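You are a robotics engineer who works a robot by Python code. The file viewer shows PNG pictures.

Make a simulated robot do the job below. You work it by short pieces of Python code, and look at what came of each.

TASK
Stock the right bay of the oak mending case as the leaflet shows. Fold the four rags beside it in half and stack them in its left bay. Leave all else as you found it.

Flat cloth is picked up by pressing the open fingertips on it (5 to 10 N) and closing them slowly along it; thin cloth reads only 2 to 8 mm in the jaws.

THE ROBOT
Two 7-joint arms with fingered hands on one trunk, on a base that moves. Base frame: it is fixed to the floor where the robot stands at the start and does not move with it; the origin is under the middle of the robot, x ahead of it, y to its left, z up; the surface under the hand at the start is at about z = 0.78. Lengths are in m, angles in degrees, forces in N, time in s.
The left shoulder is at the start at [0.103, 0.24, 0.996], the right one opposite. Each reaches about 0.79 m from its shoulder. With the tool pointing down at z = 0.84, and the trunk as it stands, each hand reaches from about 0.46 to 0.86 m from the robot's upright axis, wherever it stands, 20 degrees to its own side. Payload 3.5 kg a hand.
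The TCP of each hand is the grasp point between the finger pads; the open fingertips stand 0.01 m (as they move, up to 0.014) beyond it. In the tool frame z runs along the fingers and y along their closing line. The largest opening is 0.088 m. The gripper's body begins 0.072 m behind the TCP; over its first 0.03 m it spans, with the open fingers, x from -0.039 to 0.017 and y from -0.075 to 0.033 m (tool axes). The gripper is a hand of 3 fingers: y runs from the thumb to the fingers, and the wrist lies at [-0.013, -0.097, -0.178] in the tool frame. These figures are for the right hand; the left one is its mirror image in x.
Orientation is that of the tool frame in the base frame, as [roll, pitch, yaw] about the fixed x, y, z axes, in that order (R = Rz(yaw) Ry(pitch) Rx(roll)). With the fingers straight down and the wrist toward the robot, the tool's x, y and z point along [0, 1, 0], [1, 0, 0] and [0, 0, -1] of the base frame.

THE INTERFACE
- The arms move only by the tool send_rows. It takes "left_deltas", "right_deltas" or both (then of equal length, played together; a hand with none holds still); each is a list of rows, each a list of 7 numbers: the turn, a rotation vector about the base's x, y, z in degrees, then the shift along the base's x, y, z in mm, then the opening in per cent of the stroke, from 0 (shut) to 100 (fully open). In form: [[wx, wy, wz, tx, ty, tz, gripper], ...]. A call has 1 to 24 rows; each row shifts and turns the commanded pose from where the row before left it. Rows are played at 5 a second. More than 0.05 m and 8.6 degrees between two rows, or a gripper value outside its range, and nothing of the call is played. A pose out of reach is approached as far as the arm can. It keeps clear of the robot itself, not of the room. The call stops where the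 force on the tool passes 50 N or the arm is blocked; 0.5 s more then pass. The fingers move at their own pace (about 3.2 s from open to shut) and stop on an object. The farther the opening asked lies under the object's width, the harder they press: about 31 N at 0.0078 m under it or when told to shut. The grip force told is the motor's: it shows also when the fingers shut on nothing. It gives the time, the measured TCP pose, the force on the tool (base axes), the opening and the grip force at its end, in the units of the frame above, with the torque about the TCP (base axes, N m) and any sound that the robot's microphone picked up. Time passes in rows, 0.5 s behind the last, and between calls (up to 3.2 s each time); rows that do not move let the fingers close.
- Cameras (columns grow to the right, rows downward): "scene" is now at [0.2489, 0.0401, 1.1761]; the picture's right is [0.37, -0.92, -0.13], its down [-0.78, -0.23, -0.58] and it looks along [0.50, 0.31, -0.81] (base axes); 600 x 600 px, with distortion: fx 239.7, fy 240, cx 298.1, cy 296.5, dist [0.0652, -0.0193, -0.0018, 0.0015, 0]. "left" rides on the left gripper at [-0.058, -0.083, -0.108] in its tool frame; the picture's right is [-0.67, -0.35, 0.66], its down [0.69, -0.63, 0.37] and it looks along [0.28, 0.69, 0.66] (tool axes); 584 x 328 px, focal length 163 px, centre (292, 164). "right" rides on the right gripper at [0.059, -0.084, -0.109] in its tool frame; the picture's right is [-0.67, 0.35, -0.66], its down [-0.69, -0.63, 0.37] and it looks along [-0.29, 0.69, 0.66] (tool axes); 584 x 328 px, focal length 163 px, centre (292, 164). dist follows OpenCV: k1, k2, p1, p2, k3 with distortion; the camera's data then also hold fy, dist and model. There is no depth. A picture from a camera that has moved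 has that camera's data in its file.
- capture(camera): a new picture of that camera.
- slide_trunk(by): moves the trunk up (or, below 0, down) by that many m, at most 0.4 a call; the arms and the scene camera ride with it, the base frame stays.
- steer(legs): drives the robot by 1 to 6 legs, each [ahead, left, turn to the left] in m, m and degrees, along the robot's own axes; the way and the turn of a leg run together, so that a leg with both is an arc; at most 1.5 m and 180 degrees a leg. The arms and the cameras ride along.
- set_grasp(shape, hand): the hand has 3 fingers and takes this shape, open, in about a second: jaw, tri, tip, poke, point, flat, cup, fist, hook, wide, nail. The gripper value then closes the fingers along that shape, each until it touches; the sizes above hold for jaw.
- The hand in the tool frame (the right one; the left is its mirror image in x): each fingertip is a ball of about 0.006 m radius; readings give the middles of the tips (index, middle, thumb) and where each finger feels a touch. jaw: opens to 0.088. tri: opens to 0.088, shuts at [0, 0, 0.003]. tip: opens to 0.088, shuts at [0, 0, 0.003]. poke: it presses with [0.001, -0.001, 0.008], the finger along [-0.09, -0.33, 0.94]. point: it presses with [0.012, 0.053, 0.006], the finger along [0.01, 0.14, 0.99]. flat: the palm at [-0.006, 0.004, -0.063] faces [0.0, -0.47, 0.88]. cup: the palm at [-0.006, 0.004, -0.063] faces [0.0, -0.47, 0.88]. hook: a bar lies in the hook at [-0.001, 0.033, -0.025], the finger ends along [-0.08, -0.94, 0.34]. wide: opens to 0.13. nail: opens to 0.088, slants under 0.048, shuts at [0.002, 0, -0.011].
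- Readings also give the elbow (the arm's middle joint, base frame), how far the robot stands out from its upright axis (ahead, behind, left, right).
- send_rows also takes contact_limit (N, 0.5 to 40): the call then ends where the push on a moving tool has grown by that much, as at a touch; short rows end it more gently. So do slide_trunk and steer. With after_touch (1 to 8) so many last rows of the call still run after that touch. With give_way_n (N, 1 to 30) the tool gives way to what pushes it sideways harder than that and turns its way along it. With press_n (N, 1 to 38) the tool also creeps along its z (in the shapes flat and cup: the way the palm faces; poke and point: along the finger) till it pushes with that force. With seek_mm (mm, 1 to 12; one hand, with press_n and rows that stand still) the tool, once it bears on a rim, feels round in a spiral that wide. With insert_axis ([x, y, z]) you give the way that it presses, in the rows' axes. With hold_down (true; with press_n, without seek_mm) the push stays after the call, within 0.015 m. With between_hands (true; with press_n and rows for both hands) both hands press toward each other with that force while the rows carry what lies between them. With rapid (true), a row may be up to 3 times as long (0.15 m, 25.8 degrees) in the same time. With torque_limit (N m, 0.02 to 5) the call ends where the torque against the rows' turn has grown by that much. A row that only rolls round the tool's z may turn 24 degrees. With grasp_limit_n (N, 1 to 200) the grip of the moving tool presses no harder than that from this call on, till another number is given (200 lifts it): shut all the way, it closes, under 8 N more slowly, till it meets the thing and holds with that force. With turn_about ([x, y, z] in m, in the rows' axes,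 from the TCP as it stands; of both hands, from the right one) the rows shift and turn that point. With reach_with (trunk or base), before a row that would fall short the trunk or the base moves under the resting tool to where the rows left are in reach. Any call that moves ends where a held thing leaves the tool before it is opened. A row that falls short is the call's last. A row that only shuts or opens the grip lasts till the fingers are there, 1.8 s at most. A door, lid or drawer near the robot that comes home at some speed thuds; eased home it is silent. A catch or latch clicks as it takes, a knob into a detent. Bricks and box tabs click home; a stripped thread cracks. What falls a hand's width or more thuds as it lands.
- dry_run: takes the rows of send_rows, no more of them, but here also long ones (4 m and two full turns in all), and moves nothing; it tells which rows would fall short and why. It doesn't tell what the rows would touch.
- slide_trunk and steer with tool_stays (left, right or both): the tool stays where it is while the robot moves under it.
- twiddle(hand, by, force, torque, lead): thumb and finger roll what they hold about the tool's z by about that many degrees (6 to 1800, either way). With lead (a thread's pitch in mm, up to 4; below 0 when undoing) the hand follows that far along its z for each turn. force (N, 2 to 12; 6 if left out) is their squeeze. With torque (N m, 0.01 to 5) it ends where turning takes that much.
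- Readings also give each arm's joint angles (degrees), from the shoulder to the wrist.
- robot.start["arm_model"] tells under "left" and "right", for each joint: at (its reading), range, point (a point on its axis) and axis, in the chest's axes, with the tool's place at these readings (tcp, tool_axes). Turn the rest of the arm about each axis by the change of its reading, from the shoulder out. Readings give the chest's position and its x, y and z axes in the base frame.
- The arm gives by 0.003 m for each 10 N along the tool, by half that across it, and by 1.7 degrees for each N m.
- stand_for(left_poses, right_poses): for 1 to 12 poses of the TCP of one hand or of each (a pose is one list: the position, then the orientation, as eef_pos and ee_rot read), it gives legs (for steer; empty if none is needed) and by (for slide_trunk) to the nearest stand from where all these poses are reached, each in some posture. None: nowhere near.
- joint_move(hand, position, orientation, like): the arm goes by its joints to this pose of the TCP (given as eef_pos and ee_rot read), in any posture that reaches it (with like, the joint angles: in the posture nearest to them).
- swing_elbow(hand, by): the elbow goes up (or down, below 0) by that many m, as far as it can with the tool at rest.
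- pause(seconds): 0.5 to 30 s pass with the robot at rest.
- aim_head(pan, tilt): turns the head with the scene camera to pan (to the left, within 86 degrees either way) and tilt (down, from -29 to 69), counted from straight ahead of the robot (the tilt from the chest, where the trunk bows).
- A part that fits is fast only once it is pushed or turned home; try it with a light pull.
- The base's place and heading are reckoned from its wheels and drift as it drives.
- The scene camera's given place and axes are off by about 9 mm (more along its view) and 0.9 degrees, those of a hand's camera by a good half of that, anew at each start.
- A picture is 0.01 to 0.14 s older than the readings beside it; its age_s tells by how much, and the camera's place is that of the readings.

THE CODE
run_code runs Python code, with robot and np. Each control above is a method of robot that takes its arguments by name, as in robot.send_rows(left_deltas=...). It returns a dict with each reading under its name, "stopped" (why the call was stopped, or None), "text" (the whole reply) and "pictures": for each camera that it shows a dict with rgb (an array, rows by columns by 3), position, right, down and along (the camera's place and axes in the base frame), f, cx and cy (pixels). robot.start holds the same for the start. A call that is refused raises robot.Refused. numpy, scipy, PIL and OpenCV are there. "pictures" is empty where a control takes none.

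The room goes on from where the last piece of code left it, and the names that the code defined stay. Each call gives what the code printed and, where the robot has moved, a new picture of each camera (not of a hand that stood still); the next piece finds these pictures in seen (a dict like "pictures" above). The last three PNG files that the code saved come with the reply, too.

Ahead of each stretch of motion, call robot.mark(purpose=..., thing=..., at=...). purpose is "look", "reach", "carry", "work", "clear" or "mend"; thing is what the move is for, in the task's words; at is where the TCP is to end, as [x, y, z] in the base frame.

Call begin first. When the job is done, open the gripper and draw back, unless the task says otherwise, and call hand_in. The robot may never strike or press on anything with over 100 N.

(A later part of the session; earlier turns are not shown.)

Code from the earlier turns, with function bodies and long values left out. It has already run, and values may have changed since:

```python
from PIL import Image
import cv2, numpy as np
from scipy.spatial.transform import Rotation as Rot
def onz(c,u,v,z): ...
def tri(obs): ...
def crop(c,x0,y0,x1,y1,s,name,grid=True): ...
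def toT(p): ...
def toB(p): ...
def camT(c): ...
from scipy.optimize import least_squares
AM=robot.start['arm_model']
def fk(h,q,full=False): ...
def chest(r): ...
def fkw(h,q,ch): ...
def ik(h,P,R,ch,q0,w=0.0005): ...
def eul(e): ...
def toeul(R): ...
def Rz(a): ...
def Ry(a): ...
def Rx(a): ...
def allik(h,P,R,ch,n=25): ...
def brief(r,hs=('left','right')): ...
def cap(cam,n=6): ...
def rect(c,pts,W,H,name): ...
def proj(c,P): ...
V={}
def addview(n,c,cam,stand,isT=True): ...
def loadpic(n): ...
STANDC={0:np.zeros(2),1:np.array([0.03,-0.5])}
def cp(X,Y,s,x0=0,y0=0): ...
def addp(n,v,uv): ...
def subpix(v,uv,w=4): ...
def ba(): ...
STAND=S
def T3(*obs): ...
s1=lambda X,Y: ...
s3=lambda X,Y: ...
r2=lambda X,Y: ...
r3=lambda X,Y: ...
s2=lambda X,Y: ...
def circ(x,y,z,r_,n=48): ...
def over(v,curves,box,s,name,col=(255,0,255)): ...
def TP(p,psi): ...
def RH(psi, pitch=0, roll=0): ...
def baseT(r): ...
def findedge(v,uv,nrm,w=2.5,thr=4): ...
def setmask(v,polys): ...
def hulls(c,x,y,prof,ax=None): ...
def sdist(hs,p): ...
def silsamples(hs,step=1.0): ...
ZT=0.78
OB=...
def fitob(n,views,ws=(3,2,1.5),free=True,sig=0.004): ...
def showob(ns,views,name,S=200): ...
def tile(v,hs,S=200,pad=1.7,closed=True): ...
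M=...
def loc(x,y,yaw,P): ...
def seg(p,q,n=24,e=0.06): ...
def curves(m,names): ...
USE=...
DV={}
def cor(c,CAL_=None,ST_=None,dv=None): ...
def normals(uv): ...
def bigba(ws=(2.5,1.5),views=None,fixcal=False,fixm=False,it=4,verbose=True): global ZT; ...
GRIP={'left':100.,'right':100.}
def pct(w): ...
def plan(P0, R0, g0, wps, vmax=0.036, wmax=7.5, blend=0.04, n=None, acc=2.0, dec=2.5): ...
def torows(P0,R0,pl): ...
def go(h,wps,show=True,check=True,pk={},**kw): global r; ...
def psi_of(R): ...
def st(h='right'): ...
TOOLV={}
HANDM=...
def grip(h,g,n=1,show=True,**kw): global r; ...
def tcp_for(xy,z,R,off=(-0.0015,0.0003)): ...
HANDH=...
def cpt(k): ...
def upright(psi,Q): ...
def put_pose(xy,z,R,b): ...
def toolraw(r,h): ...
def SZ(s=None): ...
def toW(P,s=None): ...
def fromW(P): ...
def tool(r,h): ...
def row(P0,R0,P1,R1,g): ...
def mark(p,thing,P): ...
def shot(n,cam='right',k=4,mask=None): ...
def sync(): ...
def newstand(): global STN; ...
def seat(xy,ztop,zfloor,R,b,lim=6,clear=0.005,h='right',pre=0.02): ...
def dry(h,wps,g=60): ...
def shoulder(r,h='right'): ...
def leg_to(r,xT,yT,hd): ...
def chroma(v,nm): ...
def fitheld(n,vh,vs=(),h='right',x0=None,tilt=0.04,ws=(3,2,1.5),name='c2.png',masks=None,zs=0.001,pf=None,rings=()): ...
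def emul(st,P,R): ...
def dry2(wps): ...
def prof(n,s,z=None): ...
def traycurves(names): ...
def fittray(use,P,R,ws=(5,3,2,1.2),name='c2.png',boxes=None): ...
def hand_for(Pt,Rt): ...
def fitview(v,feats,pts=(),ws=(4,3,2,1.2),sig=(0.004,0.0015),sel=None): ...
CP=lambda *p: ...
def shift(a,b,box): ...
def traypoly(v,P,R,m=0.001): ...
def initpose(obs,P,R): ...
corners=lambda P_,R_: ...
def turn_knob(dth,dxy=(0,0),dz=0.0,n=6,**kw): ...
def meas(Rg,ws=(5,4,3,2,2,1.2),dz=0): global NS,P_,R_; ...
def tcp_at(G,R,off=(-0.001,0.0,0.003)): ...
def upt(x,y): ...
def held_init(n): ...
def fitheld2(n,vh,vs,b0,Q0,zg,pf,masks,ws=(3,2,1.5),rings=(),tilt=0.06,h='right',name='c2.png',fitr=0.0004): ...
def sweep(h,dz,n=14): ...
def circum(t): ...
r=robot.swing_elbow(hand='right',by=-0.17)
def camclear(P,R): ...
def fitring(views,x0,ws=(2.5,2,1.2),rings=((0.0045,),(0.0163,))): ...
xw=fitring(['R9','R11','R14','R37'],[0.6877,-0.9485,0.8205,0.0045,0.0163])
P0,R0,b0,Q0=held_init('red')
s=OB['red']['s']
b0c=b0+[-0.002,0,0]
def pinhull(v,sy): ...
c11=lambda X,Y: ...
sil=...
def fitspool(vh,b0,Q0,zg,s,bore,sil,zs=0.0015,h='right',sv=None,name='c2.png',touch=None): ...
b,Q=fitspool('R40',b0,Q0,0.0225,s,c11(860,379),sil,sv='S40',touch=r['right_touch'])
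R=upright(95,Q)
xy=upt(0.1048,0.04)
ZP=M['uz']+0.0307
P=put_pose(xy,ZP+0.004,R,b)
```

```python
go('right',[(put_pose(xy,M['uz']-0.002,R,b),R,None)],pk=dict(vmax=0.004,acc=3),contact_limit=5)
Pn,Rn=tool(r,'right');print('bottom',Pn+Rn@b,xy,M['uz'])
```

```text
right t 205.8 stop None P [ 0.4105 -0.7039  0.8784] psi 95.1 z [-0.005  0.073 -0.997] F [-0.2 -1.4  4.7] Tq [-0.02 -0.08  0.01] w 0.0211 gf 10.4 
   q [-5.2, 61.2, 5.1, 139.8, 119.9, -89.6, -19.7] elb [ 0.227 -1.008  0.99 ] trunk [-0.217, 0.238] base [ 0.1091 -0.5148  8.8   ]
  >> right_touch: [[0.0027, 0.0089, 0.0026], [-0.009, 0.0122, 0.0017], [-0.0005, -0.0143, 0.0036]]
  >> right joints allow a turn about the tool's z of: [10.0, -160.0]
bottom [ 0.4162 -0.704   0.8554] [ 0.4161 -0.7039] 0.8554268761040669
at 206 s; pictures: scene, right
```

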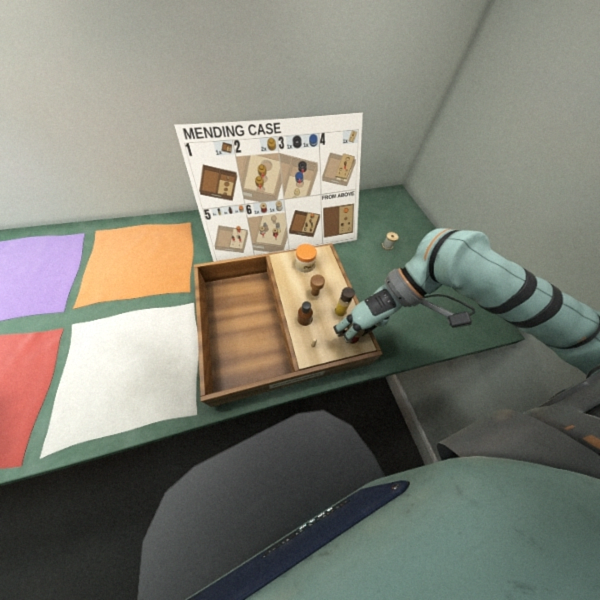

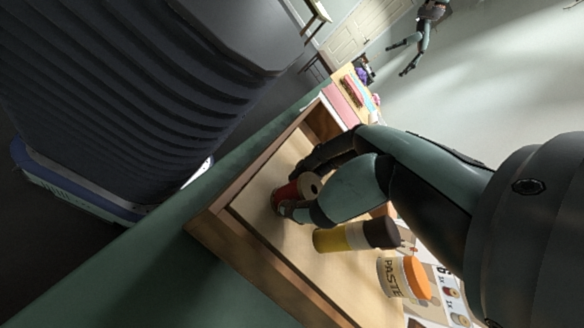

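```python
P0,R0=tool(r,'right')
mark('clear','red spool',P0+[0,0,0.06])
grip('right',pct(0.052),show=False)
RS=RH(10);x,y=OB['white']['xy'];PS=tcp_at([x,y,ZT+0.023],RS,(-0.0012,-0.001,0.003))
mark('reach','white spool',PS)
go('right',[(P0+[0,0,0.06],R0,None),([0.44,-0.80,0.945],RH(85,4),None),([0.60,-0.92,0.925],RH(30),None),(PS+[0,0,0.06],RS,None)],pk=dict(blend=0.025))
shot('R42',mask=HANDM);shot('S42','scene')
xw=fitring(['R42','R9','R11','R14','R37'],xw);OB['white']['xy']=list(xw[:2])
showob(['white'],['R42'],'c1.png',400);crop(V['S42'],260,230,400,380,6,'c2.png')
```

```text
right t 212.0 stop None P [ 0.6894 -0.9477  0.8646] psi 10.0 z [-0.002  0.003 -1.   ] F [-0.4 -0.2  1.6] Tq [-0.08  0.07  0.05] w 0.0515 gf 0.0 
   q [14.8, 66.1, 3.7, 87.8, 85.6, -71.7, 19.8] elb [ 0.308 -1.002  1.017] trunk [-0.216, 0.238] base [ 0.1091 -0.5148  8.9   ]
  >> right joints allow a turn about the tool's z of: [100.0, -90.0]
[ 0.6876 -0.9484  0.8202  0.0042  0.0163]
at 212 s; pictures: scene, right, c1.png, c2.png
```

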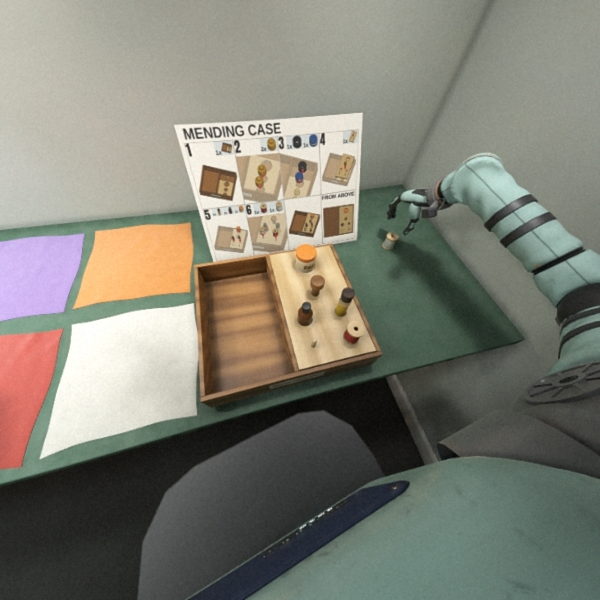

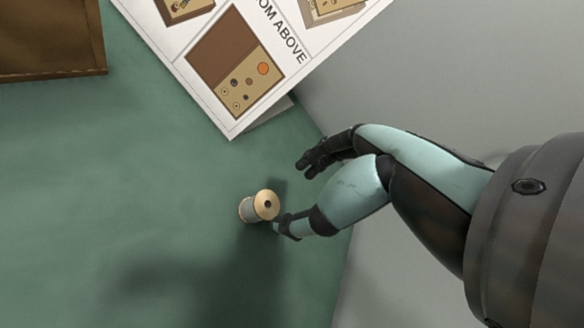

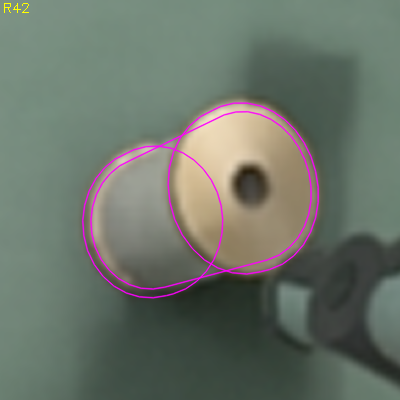

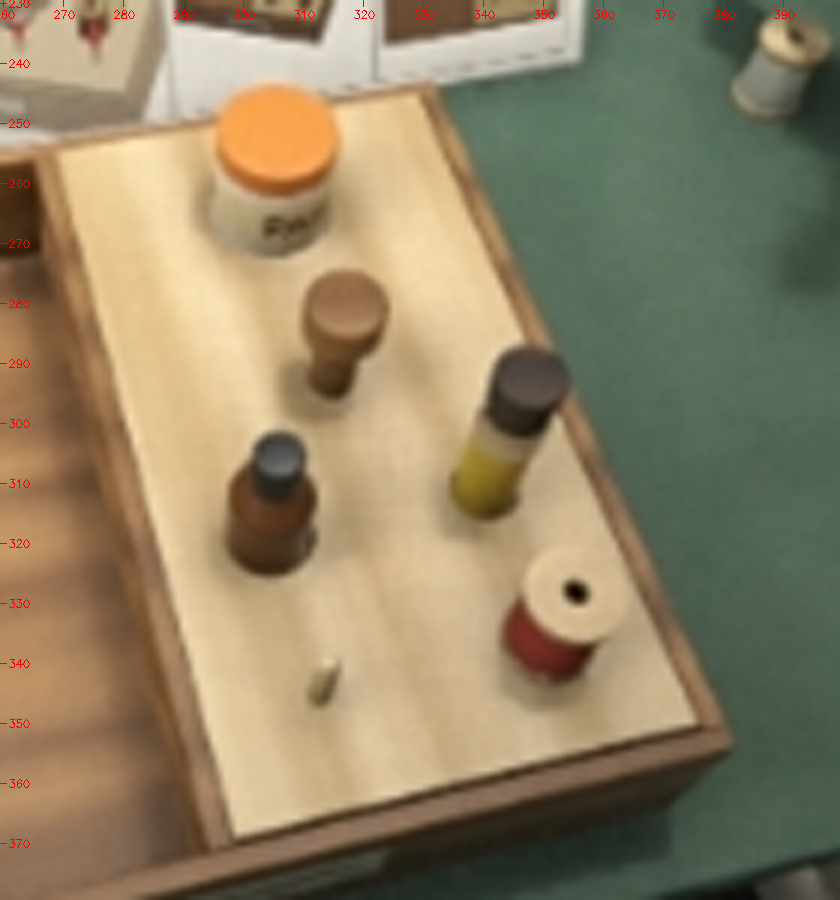

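```python
x,y=OB['white']['xy'];PS=tcp_at([x,y,ZT+0.0245],RS,(-0.0012,-0.001,0.003))
go('right',[(PS+[0,0,0.035],RS,None),(PS,RS,None)],pk=dict(vmax=0.02),show=False)
Pn,Rn=tool(r,'right');print(Pn-PS);assert np.linalg.norm(Pn-PS)<0.003 and not r['stopped']
grip('right',0,n=1,grasp_limit_n=10)
assert 'right_touch' in r and len(r['right_touch'])>=2
P0,R0,b0,Q0=held_init('white');print(b0)
R=upright(108,Q0);xy=upt(0.1048,-0.04);P=put_pose(xy,ZP+0.02,R,b0)
mark('carry','white spool',put_pose(xy,M['uz'],R,b0))
go('right',[(P0+[-0.003,0,0.05],R0,None),([0.58,-0.86,0.975],upright(55,Q0),None),([0.46,-0.72,0.982],upright(100,Q0),None),(P+[0,0,0.045],R,None),(P,R,None)],pk=dict(vmax=0.04,blend=0.022));print(r['right_fingertips'],circum(r['right_fingertips']))
shot('R43',mask=HANDH+[[(258,190),(285,165),(330,160),(330,215),(285,228),(258,222)]]);shot('S43','scene')
crop(V['R43'],235,155,335,235,11,'c1.png')
```

```text
[-0.0006  0.0005 -0.0003]
right t 215.4 stop None P [ 0.6877 -0.9464  0.8078] psi 10.0 z [-0.     0.002 -1.   ] F [-0.1 -0.6  0.7] Tq [ 0.06 -0.04  0.07] w 0.0211 gf 7.0 
   q [14.0, 59.7, 2.2, 84.0, 79.4, -66.2, 14.2] elb [ 0.304 -0.988  0.985] trunk [-0.216, 0.238] base [ 0.1091 -0.5148  8.9   ]
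  >> right_touch: [[0.0027, 0.0115, 0.0025], [-0.0092, 0.0133, 0.0032], [-0.001, -0.0132, 0.0024]]
  >> right joints allow a turn about the tool's z of: [150.0, -80.0]
   tips [[0.0052, 0.014, 0.0022], [-0.0094, 0.017, 0.0031], [-0.0007, -0.0179, 0.0024]]
[-0.002  -0.0004  0.0275]
right t 219.7 stop None P [ 0.415  -0.6238  0.9336] psi 107.7 z [ 0.003  0.001 -1.   ] F [ 0.6 -0.1  1.6] Tq [-0.1   0.04  0.15] w 0.0201 gf 10.0 
   q [32.4, 65.5, -20.8, 142.4, 123.4, -90.7, -2.1] elb [ 0.368 -0.976  1.027] trunk [-0.216, 0.238] base [ 0.1091 -0.5148  8.9   ]
  >> right_touch: [[0.004, 0.0095, 0.0033], [-0.0092, 0.0118, 0.0025], [0.0001, -0.0136, 0.0016]]
  >> right joints allow a turn about the tool's z of: [0.0, -180.0]
[[0.0055, 0.0134, 0.0028], [-0.0101, 0.0163, 0.0035], [-0.0001, -0.0176, 0.0011]] (array([-5.1861, -0.6754]), np.float64(17.67231067415155))
at 220 s; pictures: scene, right, c1.png
```

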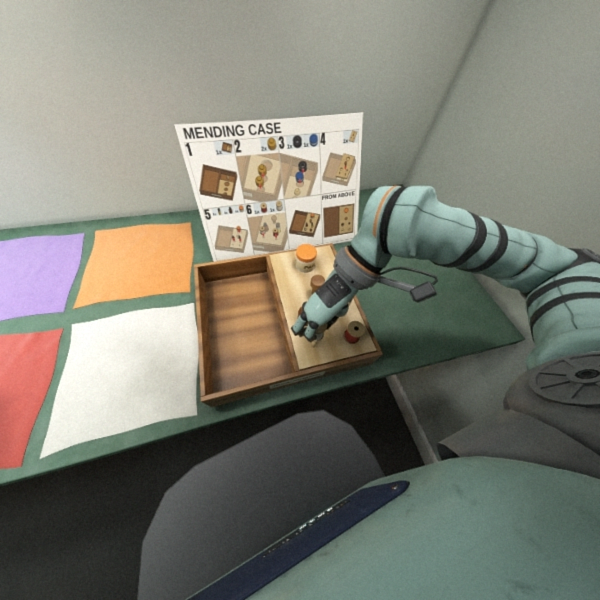

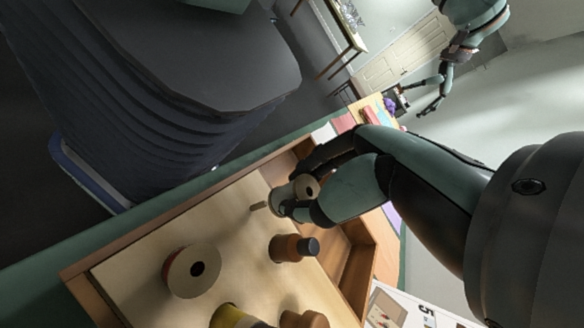

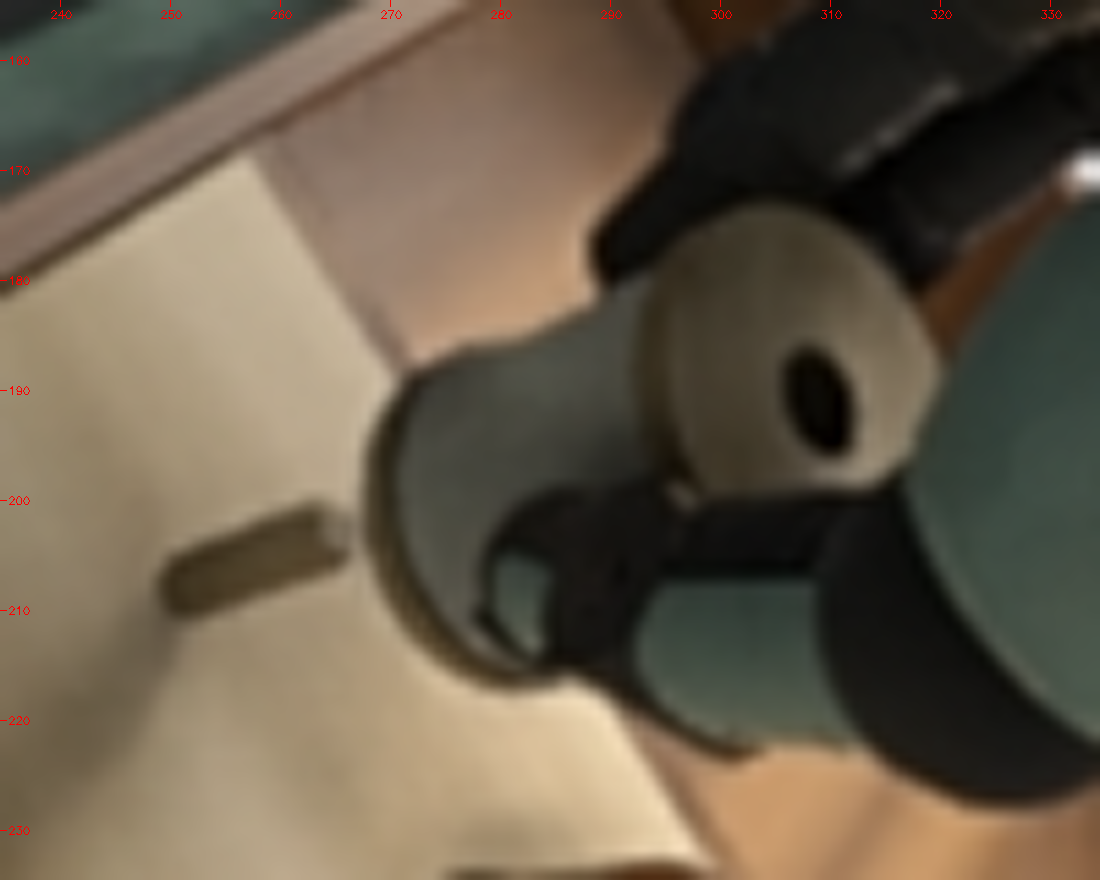

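```python
USE['R43']='uB uL uR Fo'.split()
bigba((2,1.5),verbose=False);sync();print(DV['R43'],{k:round(M[k],4) for k in('ux','uy','uyaw','uz')})
sil=[c11(*p) for p in[(363,490),(375,425),(410,376),(470,346),(375,565),(405,625),(455,672),(515,690),(560,318),(595,298),(775,200),(835,215),(885,265),(922,325),(700,222)]]
setmask('R43',[])
b,Q=fitspool('R43',b0,Q0,0.0245,OB['white']['s'],c11(820,400),sil,sv='S43',touch=r['right_touch'])
Image.fromarray(tile('R43',pinhull('R43',-1),400,2.0)).save('c3.png')
xy=upt(0.1048,-0.04);R=upright(110,Rot.from_rotvec(Rot.from_matrix(Q).as_rotvec()*0.8).as_matrix());print(R[:,2],dry('right',[(put_pose(xy,ZP+0.004,R,b),R),(put_pose(xy,M['uz']-0.002,R,b),R)],0))
```

```text
[-0.0004  0.0006 -0.0008 -0.0001 -0.0001 -0.0001] {'ux': 0.521, 'uy': -0.6642, 'uyaw': 3.1384, 'uz': 0.8554}
grip [-5.421  -0.4814  1.6622] extra tilt [-0.8827 -1.5782] dr -0.25 bottom [-6.1385 -0.104  26.1488] cost 6.1 tip dist [17.9846 17.7611 17.5269]
[-0.0178 -0.0196 -0.9996] every row is in reach
at 220 s; pictures: scene, c2.png, c3.png
```

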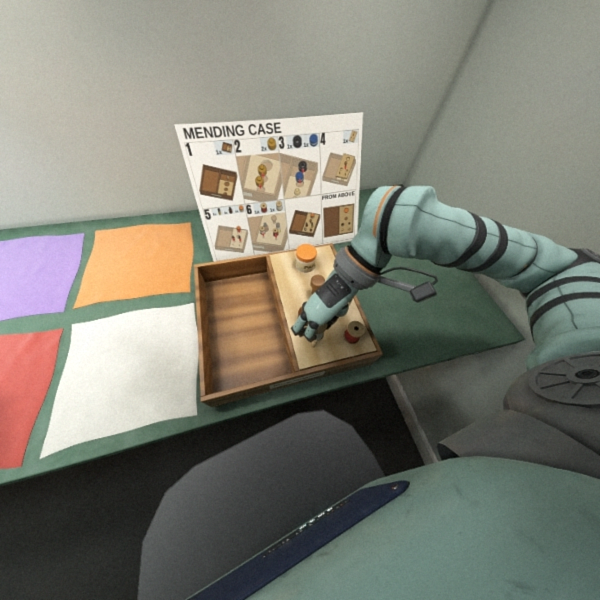

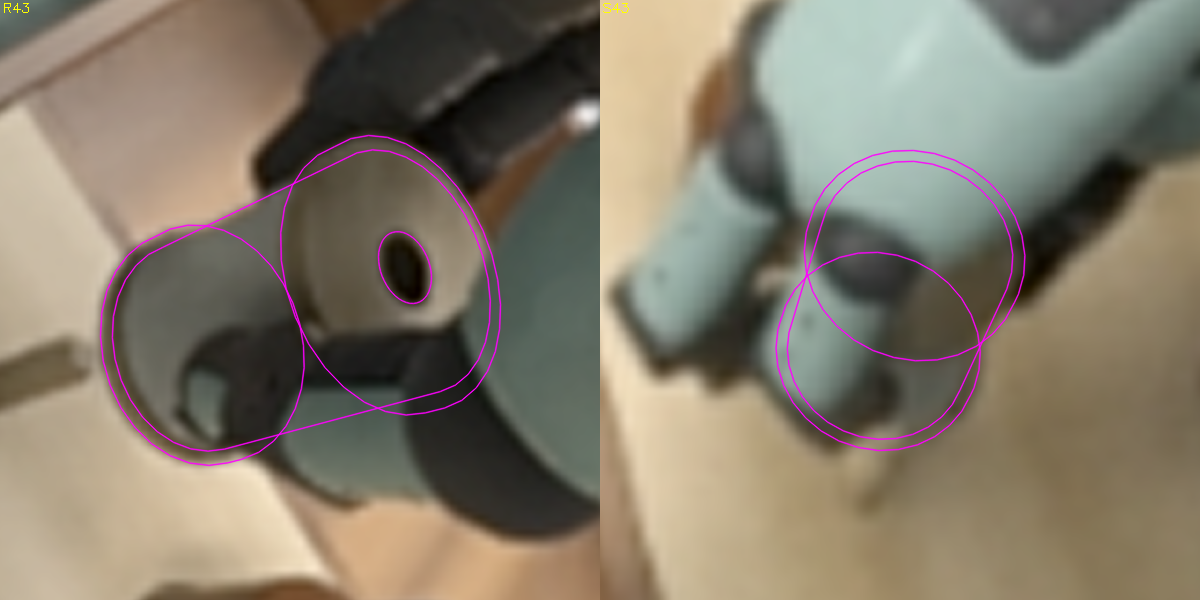

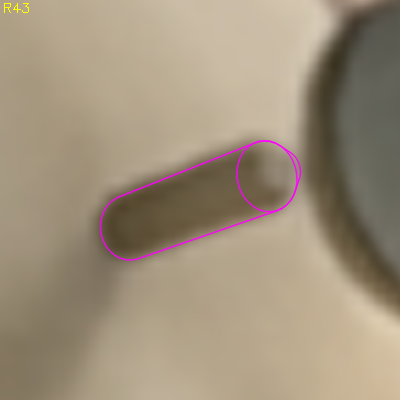

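```python
go('right',[(put_pose(xy,ZP+0.004,R,b),R,None)],pk=dict(vmax=0.008,wmax=2),show=False)
Pn,Rn=tool(r,'right');print('above',Pn+Rn@b,xy)
go('right',[(put_pose(xy,M['uz']-0.002,R,b),R,None)],pk=dict(vmax=0.004,acc=3),contact_limit=5)
Pn,Rn=tool(r,'right');print('bottom',Pn+Rn@b,xy,M['uz'])
```

```text
above [ 0.4158 -0.6237  0.89  ] [ 0.4163 -0.6239]
right t 224.3 stop stopped in row 12 (right hand): the force on the tool changed by as much as was asked; the commanded pose now lies on the row's line, as far along as the tool got P [ 0.4109 -0.6253  0.8828] psi 110.3 z [-0.019 -0.02  -1.   ] F [ 0.4 -0.9  1.4] Tq [0.06 0.04 0.1 ] w 0.0205 gf 9.7 
   q [27.2, 61.6, -26.3, 139.1, 116.6, -91.3, -8.6] elb [ 0.353 -0.971  0.998] trunk [-0.216, 0.238] base [ 0.1091 -0.5148  8.8   ]
  >> right_touch: [[0.0032, 0.0095, 0.0027], [-0.0085, 0.0118, 0.003], [0.0006, -0.0126, 0.0018]]
  >> right joints allow a turn about the tool's z of: [10.0, -190.0]
  >> stopped in row 12 (right hand): the force on the tool changed by as much as was asked; the commanded pose now lies on the row's line, as far along as the tool got
bottom [ 0.4162 -0.6238  0.8565] [ 0.4163 -0.6239] 0.8554208035752378
at 224 s; pictures: scene, right
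```

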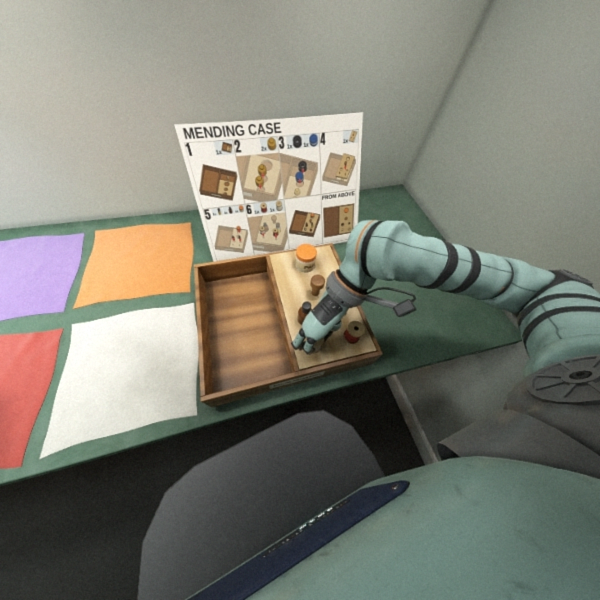

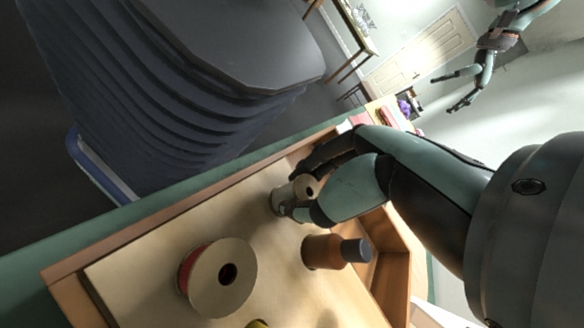

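```python
P0,R0=tool(r,'right')
mark('clear','white spool',[0.47,-0.62,1.0])
grip('right',pct(0.048),show=False)
go('right',[(P0+[0,0,0.075],R0,None),([0.50,-0.66,1.0],RH(70),pct(0.046))],pk=dict(blend=0.02))
shot('S44','scene');crop(V['S44'],260,230,400,380,6,'c2.png')
crop(V['L3'],320,70,584,290,4,'c1.png')
```

```text
right t 228.0 stop None P [ 0.4998 -0.66    0.9996] psi 69.8 z [-0.001 -0.007 -1.   ] F [-0.2  1.2  0.7] Tq [-0.28  0.03  0.03] w 0.0462 gf 0.1 
   q [34.8, 80.5, -10.7, 137.4, 118.0, -80.6, 23.3] elb [ 0.354 -1.006  1.104] trunk [-0.216, 0.238] base [ 0.1091 -0.5148  8.8   ]
  >> right joints allow a turn about the tool's z of: [20.0, -70.0]
at 228 s; pictures: scene, right, c2.png, c1.png
```

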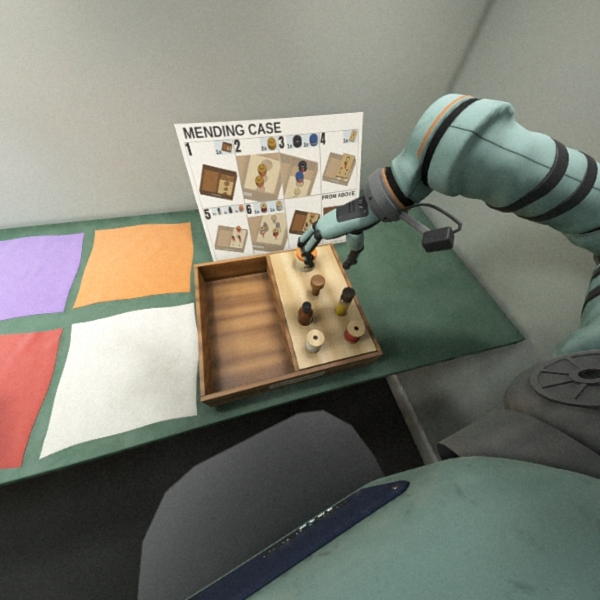

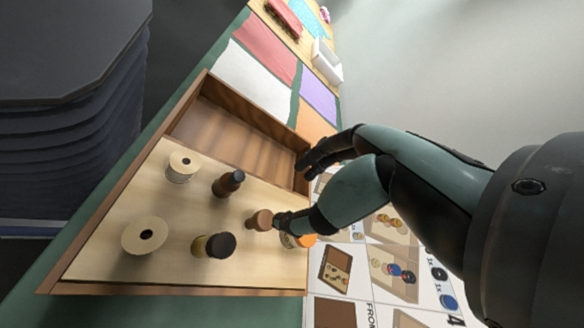

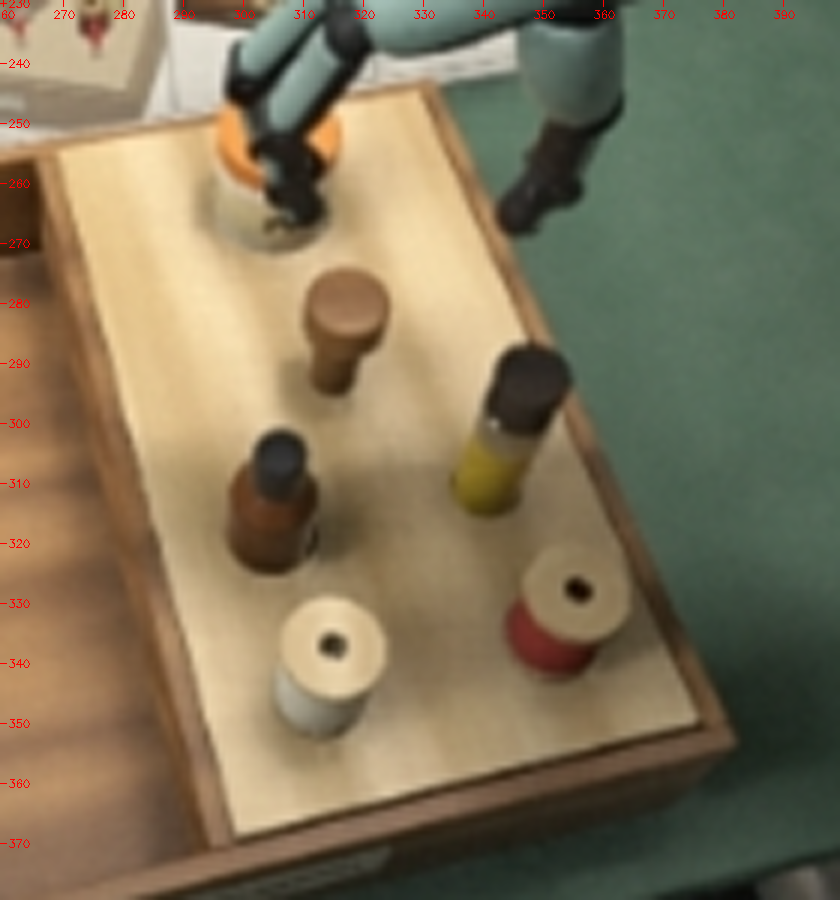

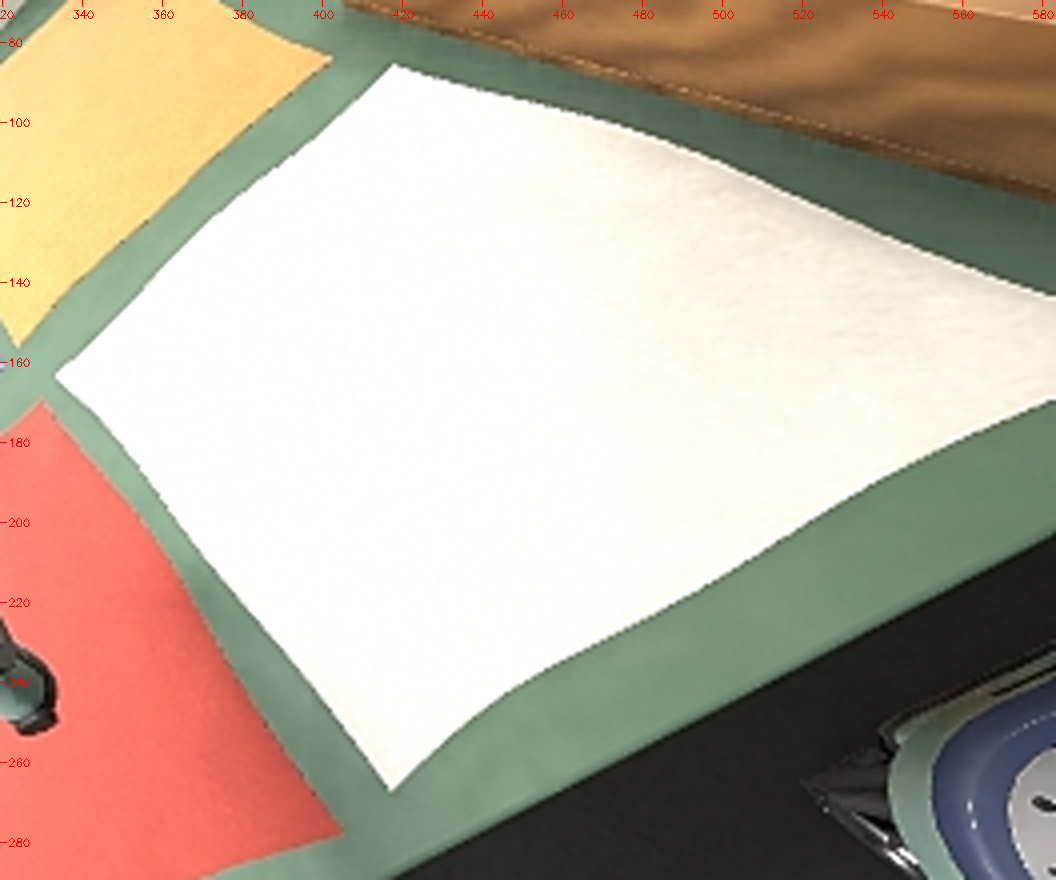

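```python
import inspect
print(AM['right']['range'],AM['left']['range'])
print(STAND,STANDC,GRIP)
for cam in ['scene','left','right']:
    c=cap(cam,3)
    Image.fromarray(np.clip(c['rgb'],0,255).astype(np.uint8)).resize((c['rgb'].shape[1]*2,c['rgb'].shape[0]*2),Image.BICUBIC).save('v_%s.png'%cam)
```

```text
[[-66.0, 170.0], [-23.0, 147.0], [-147.0, 147.0], [2.0, 144.0], [-164.0, 164.0], [-164.0, 164.0], [-172.0, 172.0]] [[-66.0, 170.0], [-23.0, 147.0], [-147.0, 147.0], [2.0, 144.0], [-164.0, 164.0], [-164.0, 164.0], [-172.0, 172.0]]
{0: array([ 0.0034, -0.0055, -0.0072]), 1: array([-0., -0., -0.]), 2: array([0.0003, 0.0003, 0.0006]), 3: array([-0.0005,  0.0005,  0.0095]), 4: array([-0.0011,  0.0004,  0.0055])} {0: array([0., 0.]), 1: array([ 0.03, -0.5 ]), 2: array([ 0.1078, -0.5145]), 3: array([ 0.0983, -0.5704]), 4: array([ 0.1091, -0.5148])} {'left': 100.0, 'right': 52.27272727272727}
at 228 s; pictures: v_scene.png, v_left.png, v_right.png
```

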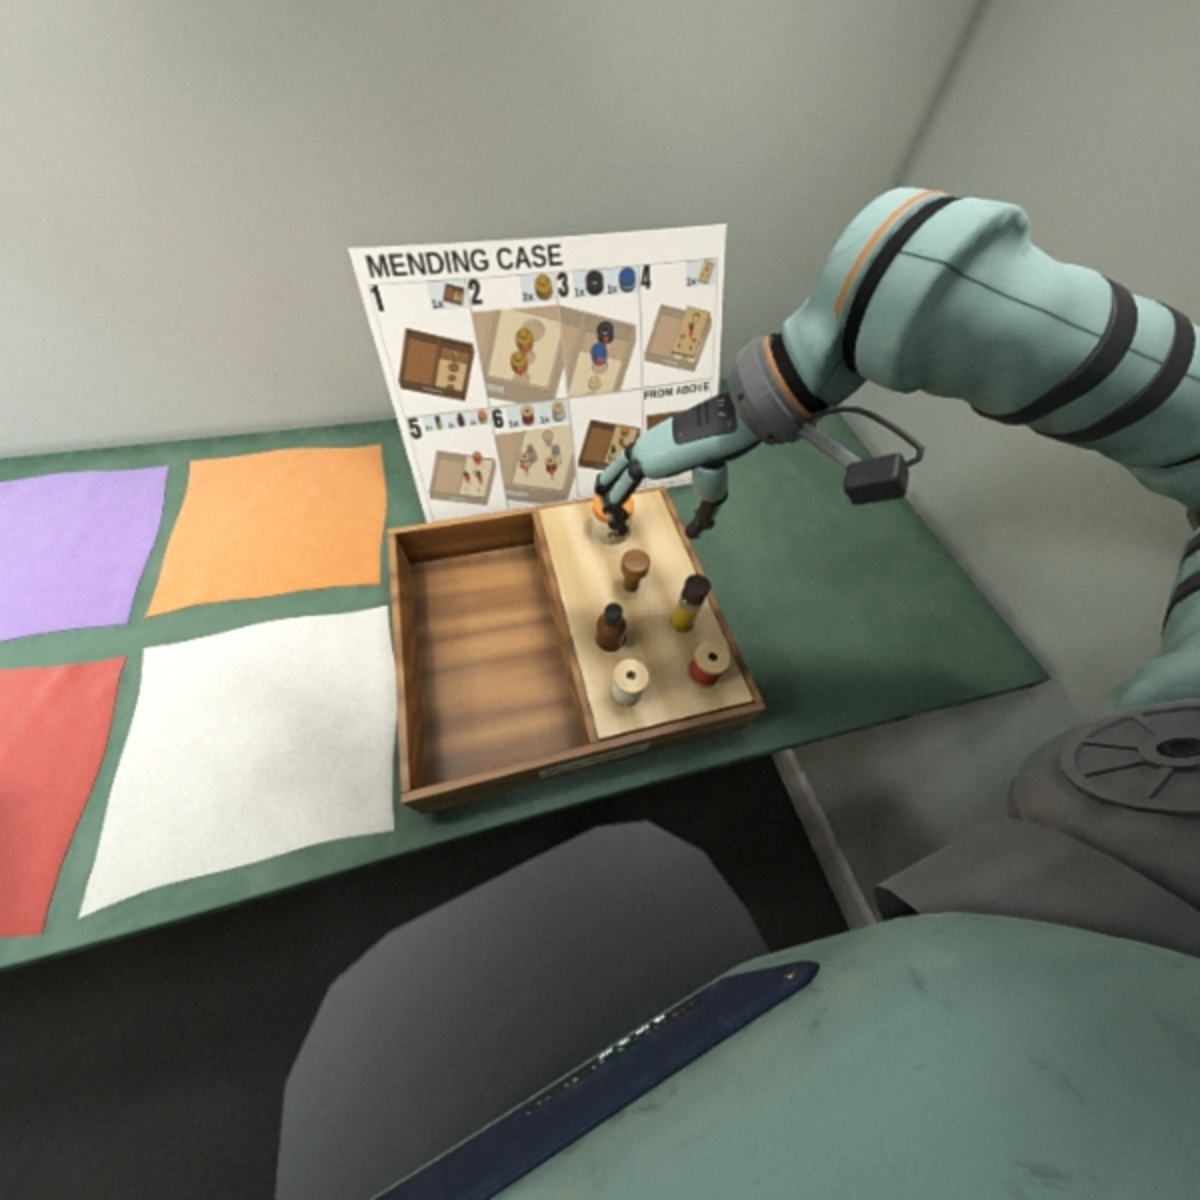

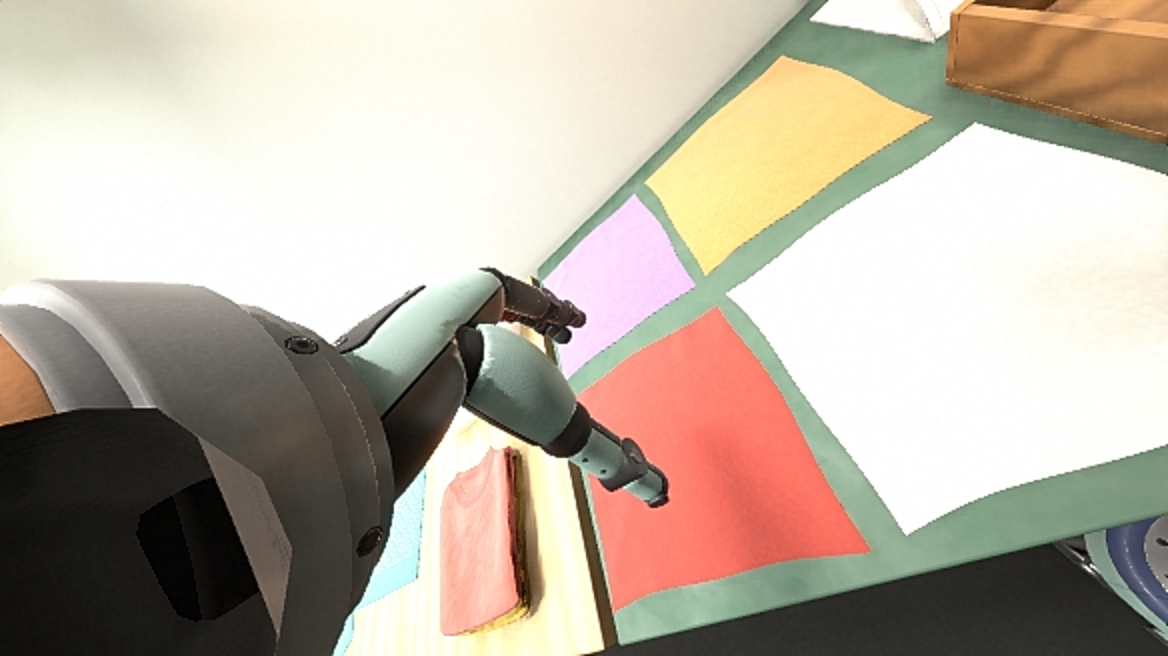

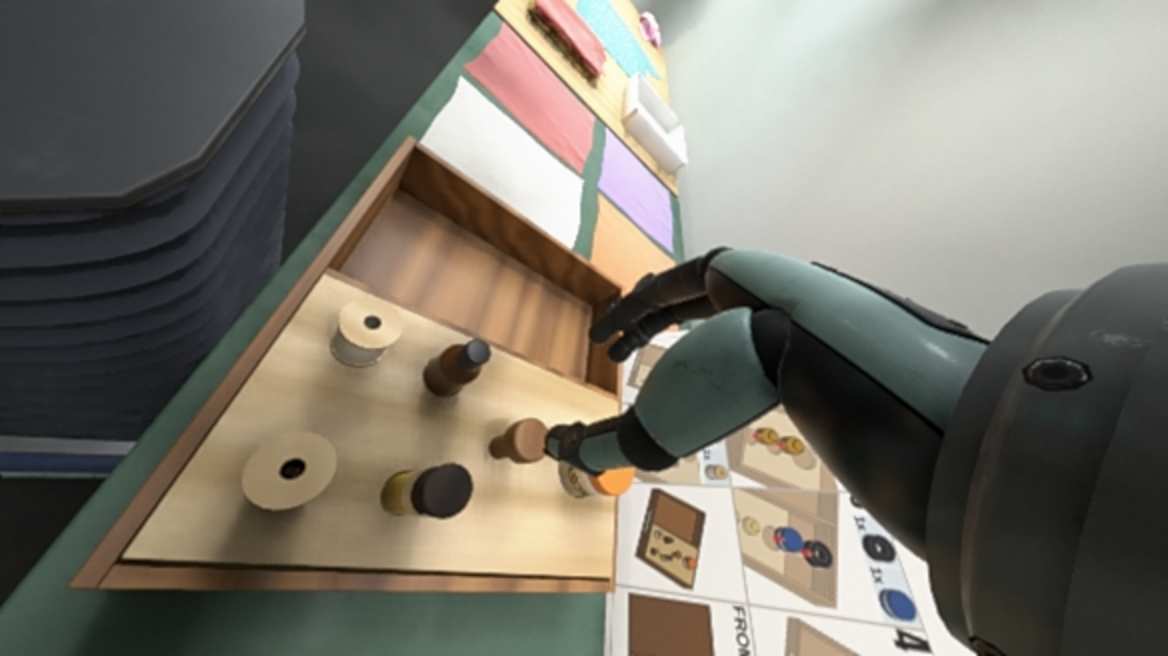

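```python
print(list(V.keys()))
for n in list(V.keys())[:14]:
    c=V[n];print(n,c.get('cam'),np.round(c['position'],3),np.round(c['along'],2),c['rgb'].shape)
ks=list(V.keys())[:8]
ims=[cv2.resize(V[k]['rgb'],(600,int(600*V[k]['rgb'].shape[0]/V[k]['rgb'].shape[1]))) for k in ks]
H=600
sheet=np.zeros((2*H,4*600,3),np.uint8)
for i,(k,im) in enumerate(zip(ks,ims)):
    im=(255*(im/255.)**0.55).astype(np.uint8)
    cv2.putText(im,k,(5,20),0,.7,(255,0,0),2)
    sheet[(i//4)*H:(i//4)*H+im.shape[0],(i%4)*600:(i%4+1)*600]=im
Image.fromarray(sheet).save('c1.png')
```

```text
['S0', 'R0', 'L0', 'S1', 'S2', 'R2', 'R1', 'L1', 'S3', 'R3', 'L3', 'S4', 'R5', 'S5', 'R6', 'R7', 'S7', 'R8', 'S8', 'R9', 'S9', 'R10', 'S10', 'R11', 'S11', 'R12', 'R13', 'S13', 'R14', 'R15', 'S15', 'R16', 'S16', 'R17', 'S17', 'R18', 'S18', 'R19', 'S19', 'R20', 'S20', 'R21', 'S21', 'R21c', 'S21c', 'R22', 'S22', 'R23', 'S23', 'R24', 'S24', 'R25', 'S25', 'R26', 'S26', 'R27', 'S27', 'R28', 'S28', 'R29', 'S29', 'R30', 'S30', 'R31', 'S31', 'R32', 'S32', 'R33', 'S33', 'R34', 'S34', 'R35', 'S35', 'R36', 'S36', 'R37', 'S37', 'R38', 'S38', 'R39', 'R40', 'S40', 'R41', 'S41', 'R42', 'S42', 'R43', 'S43', 'S44']
S0 scene [ 0.246 -0.056  1.176] [ 0.58  0.1  -0.81] (600, 600, 3)
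R0 right [ 0.389 -0.059  1.086] [ 0.53 -0.52 -0.66] (328, 584, 3)
L0 left [0.426 0.175 1.007] [ 0.75  0.   -0.66] (328, 584, 3)
S1 scene [ 0.208 -0.145  1.189] [ 0.28 -0.65 -0.71] (600, 600, 3)
S2 scene [ 0.122 -0.111  1.352] [ 0.4 -0.7 -0.6] (600, 600, 3)
R2 right [ 0.276 -0.348  1.129] [ 0.54 -0.53 -0.66] (328, 584, 3)
R1 right [ 0.391 -0.059  1.205] [ 0.54 -0.52 -0.66] (328, 584, 3)
L1 left [0.428 0.174 1.125] [ 0.75  0.01 -0.66] (328, 584, 3)
S3 scene [ 0.203 -0.532  1.353] [ 0.77 -0.23 -0.59] (600, 600, 3)
R3 right [ 0.417 -0.728  1.13 ] [ 0.69 -0.29 -0.66] (328, 584, 3)
L3 left [ 0.365 -0.186  1.127] [ 0.69  0.28 -0.66] (328, 584, 3)
S4 scene [ 0.176 -0.542  1.32 ] [ 0.46 -0.27 -0.85] (600, 600, 3)
R5 right [ 0.318 -0.984  0.995] [ 0.6  -0.45 -0.67] (328, 584, 3)
S5 scene [ 0.174 -0.542  1.321] [ 0.46 -0.27 -0.85] (600, 600, 3)
at 228 s; pictures: none, as the robot has not moved
```

View /tmp/c1.png

```text
The path /tmp/c1.png does not exist. Please provide a valid path.
```

```python
import os;print(os.getcwd())
Image.fromarray(sheet).resize((1800,900)).save('c2.png')
c=V['S0'];Image.fromarray((255*(c['rgb']/255.)**0.5).astype(np.uint8)).resize((1200,1200),Image.BICUBIC).save('c3.png')
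```

```text
/workdir/runs/start0
at 228 s; pictures: c2.png, c3.png
```

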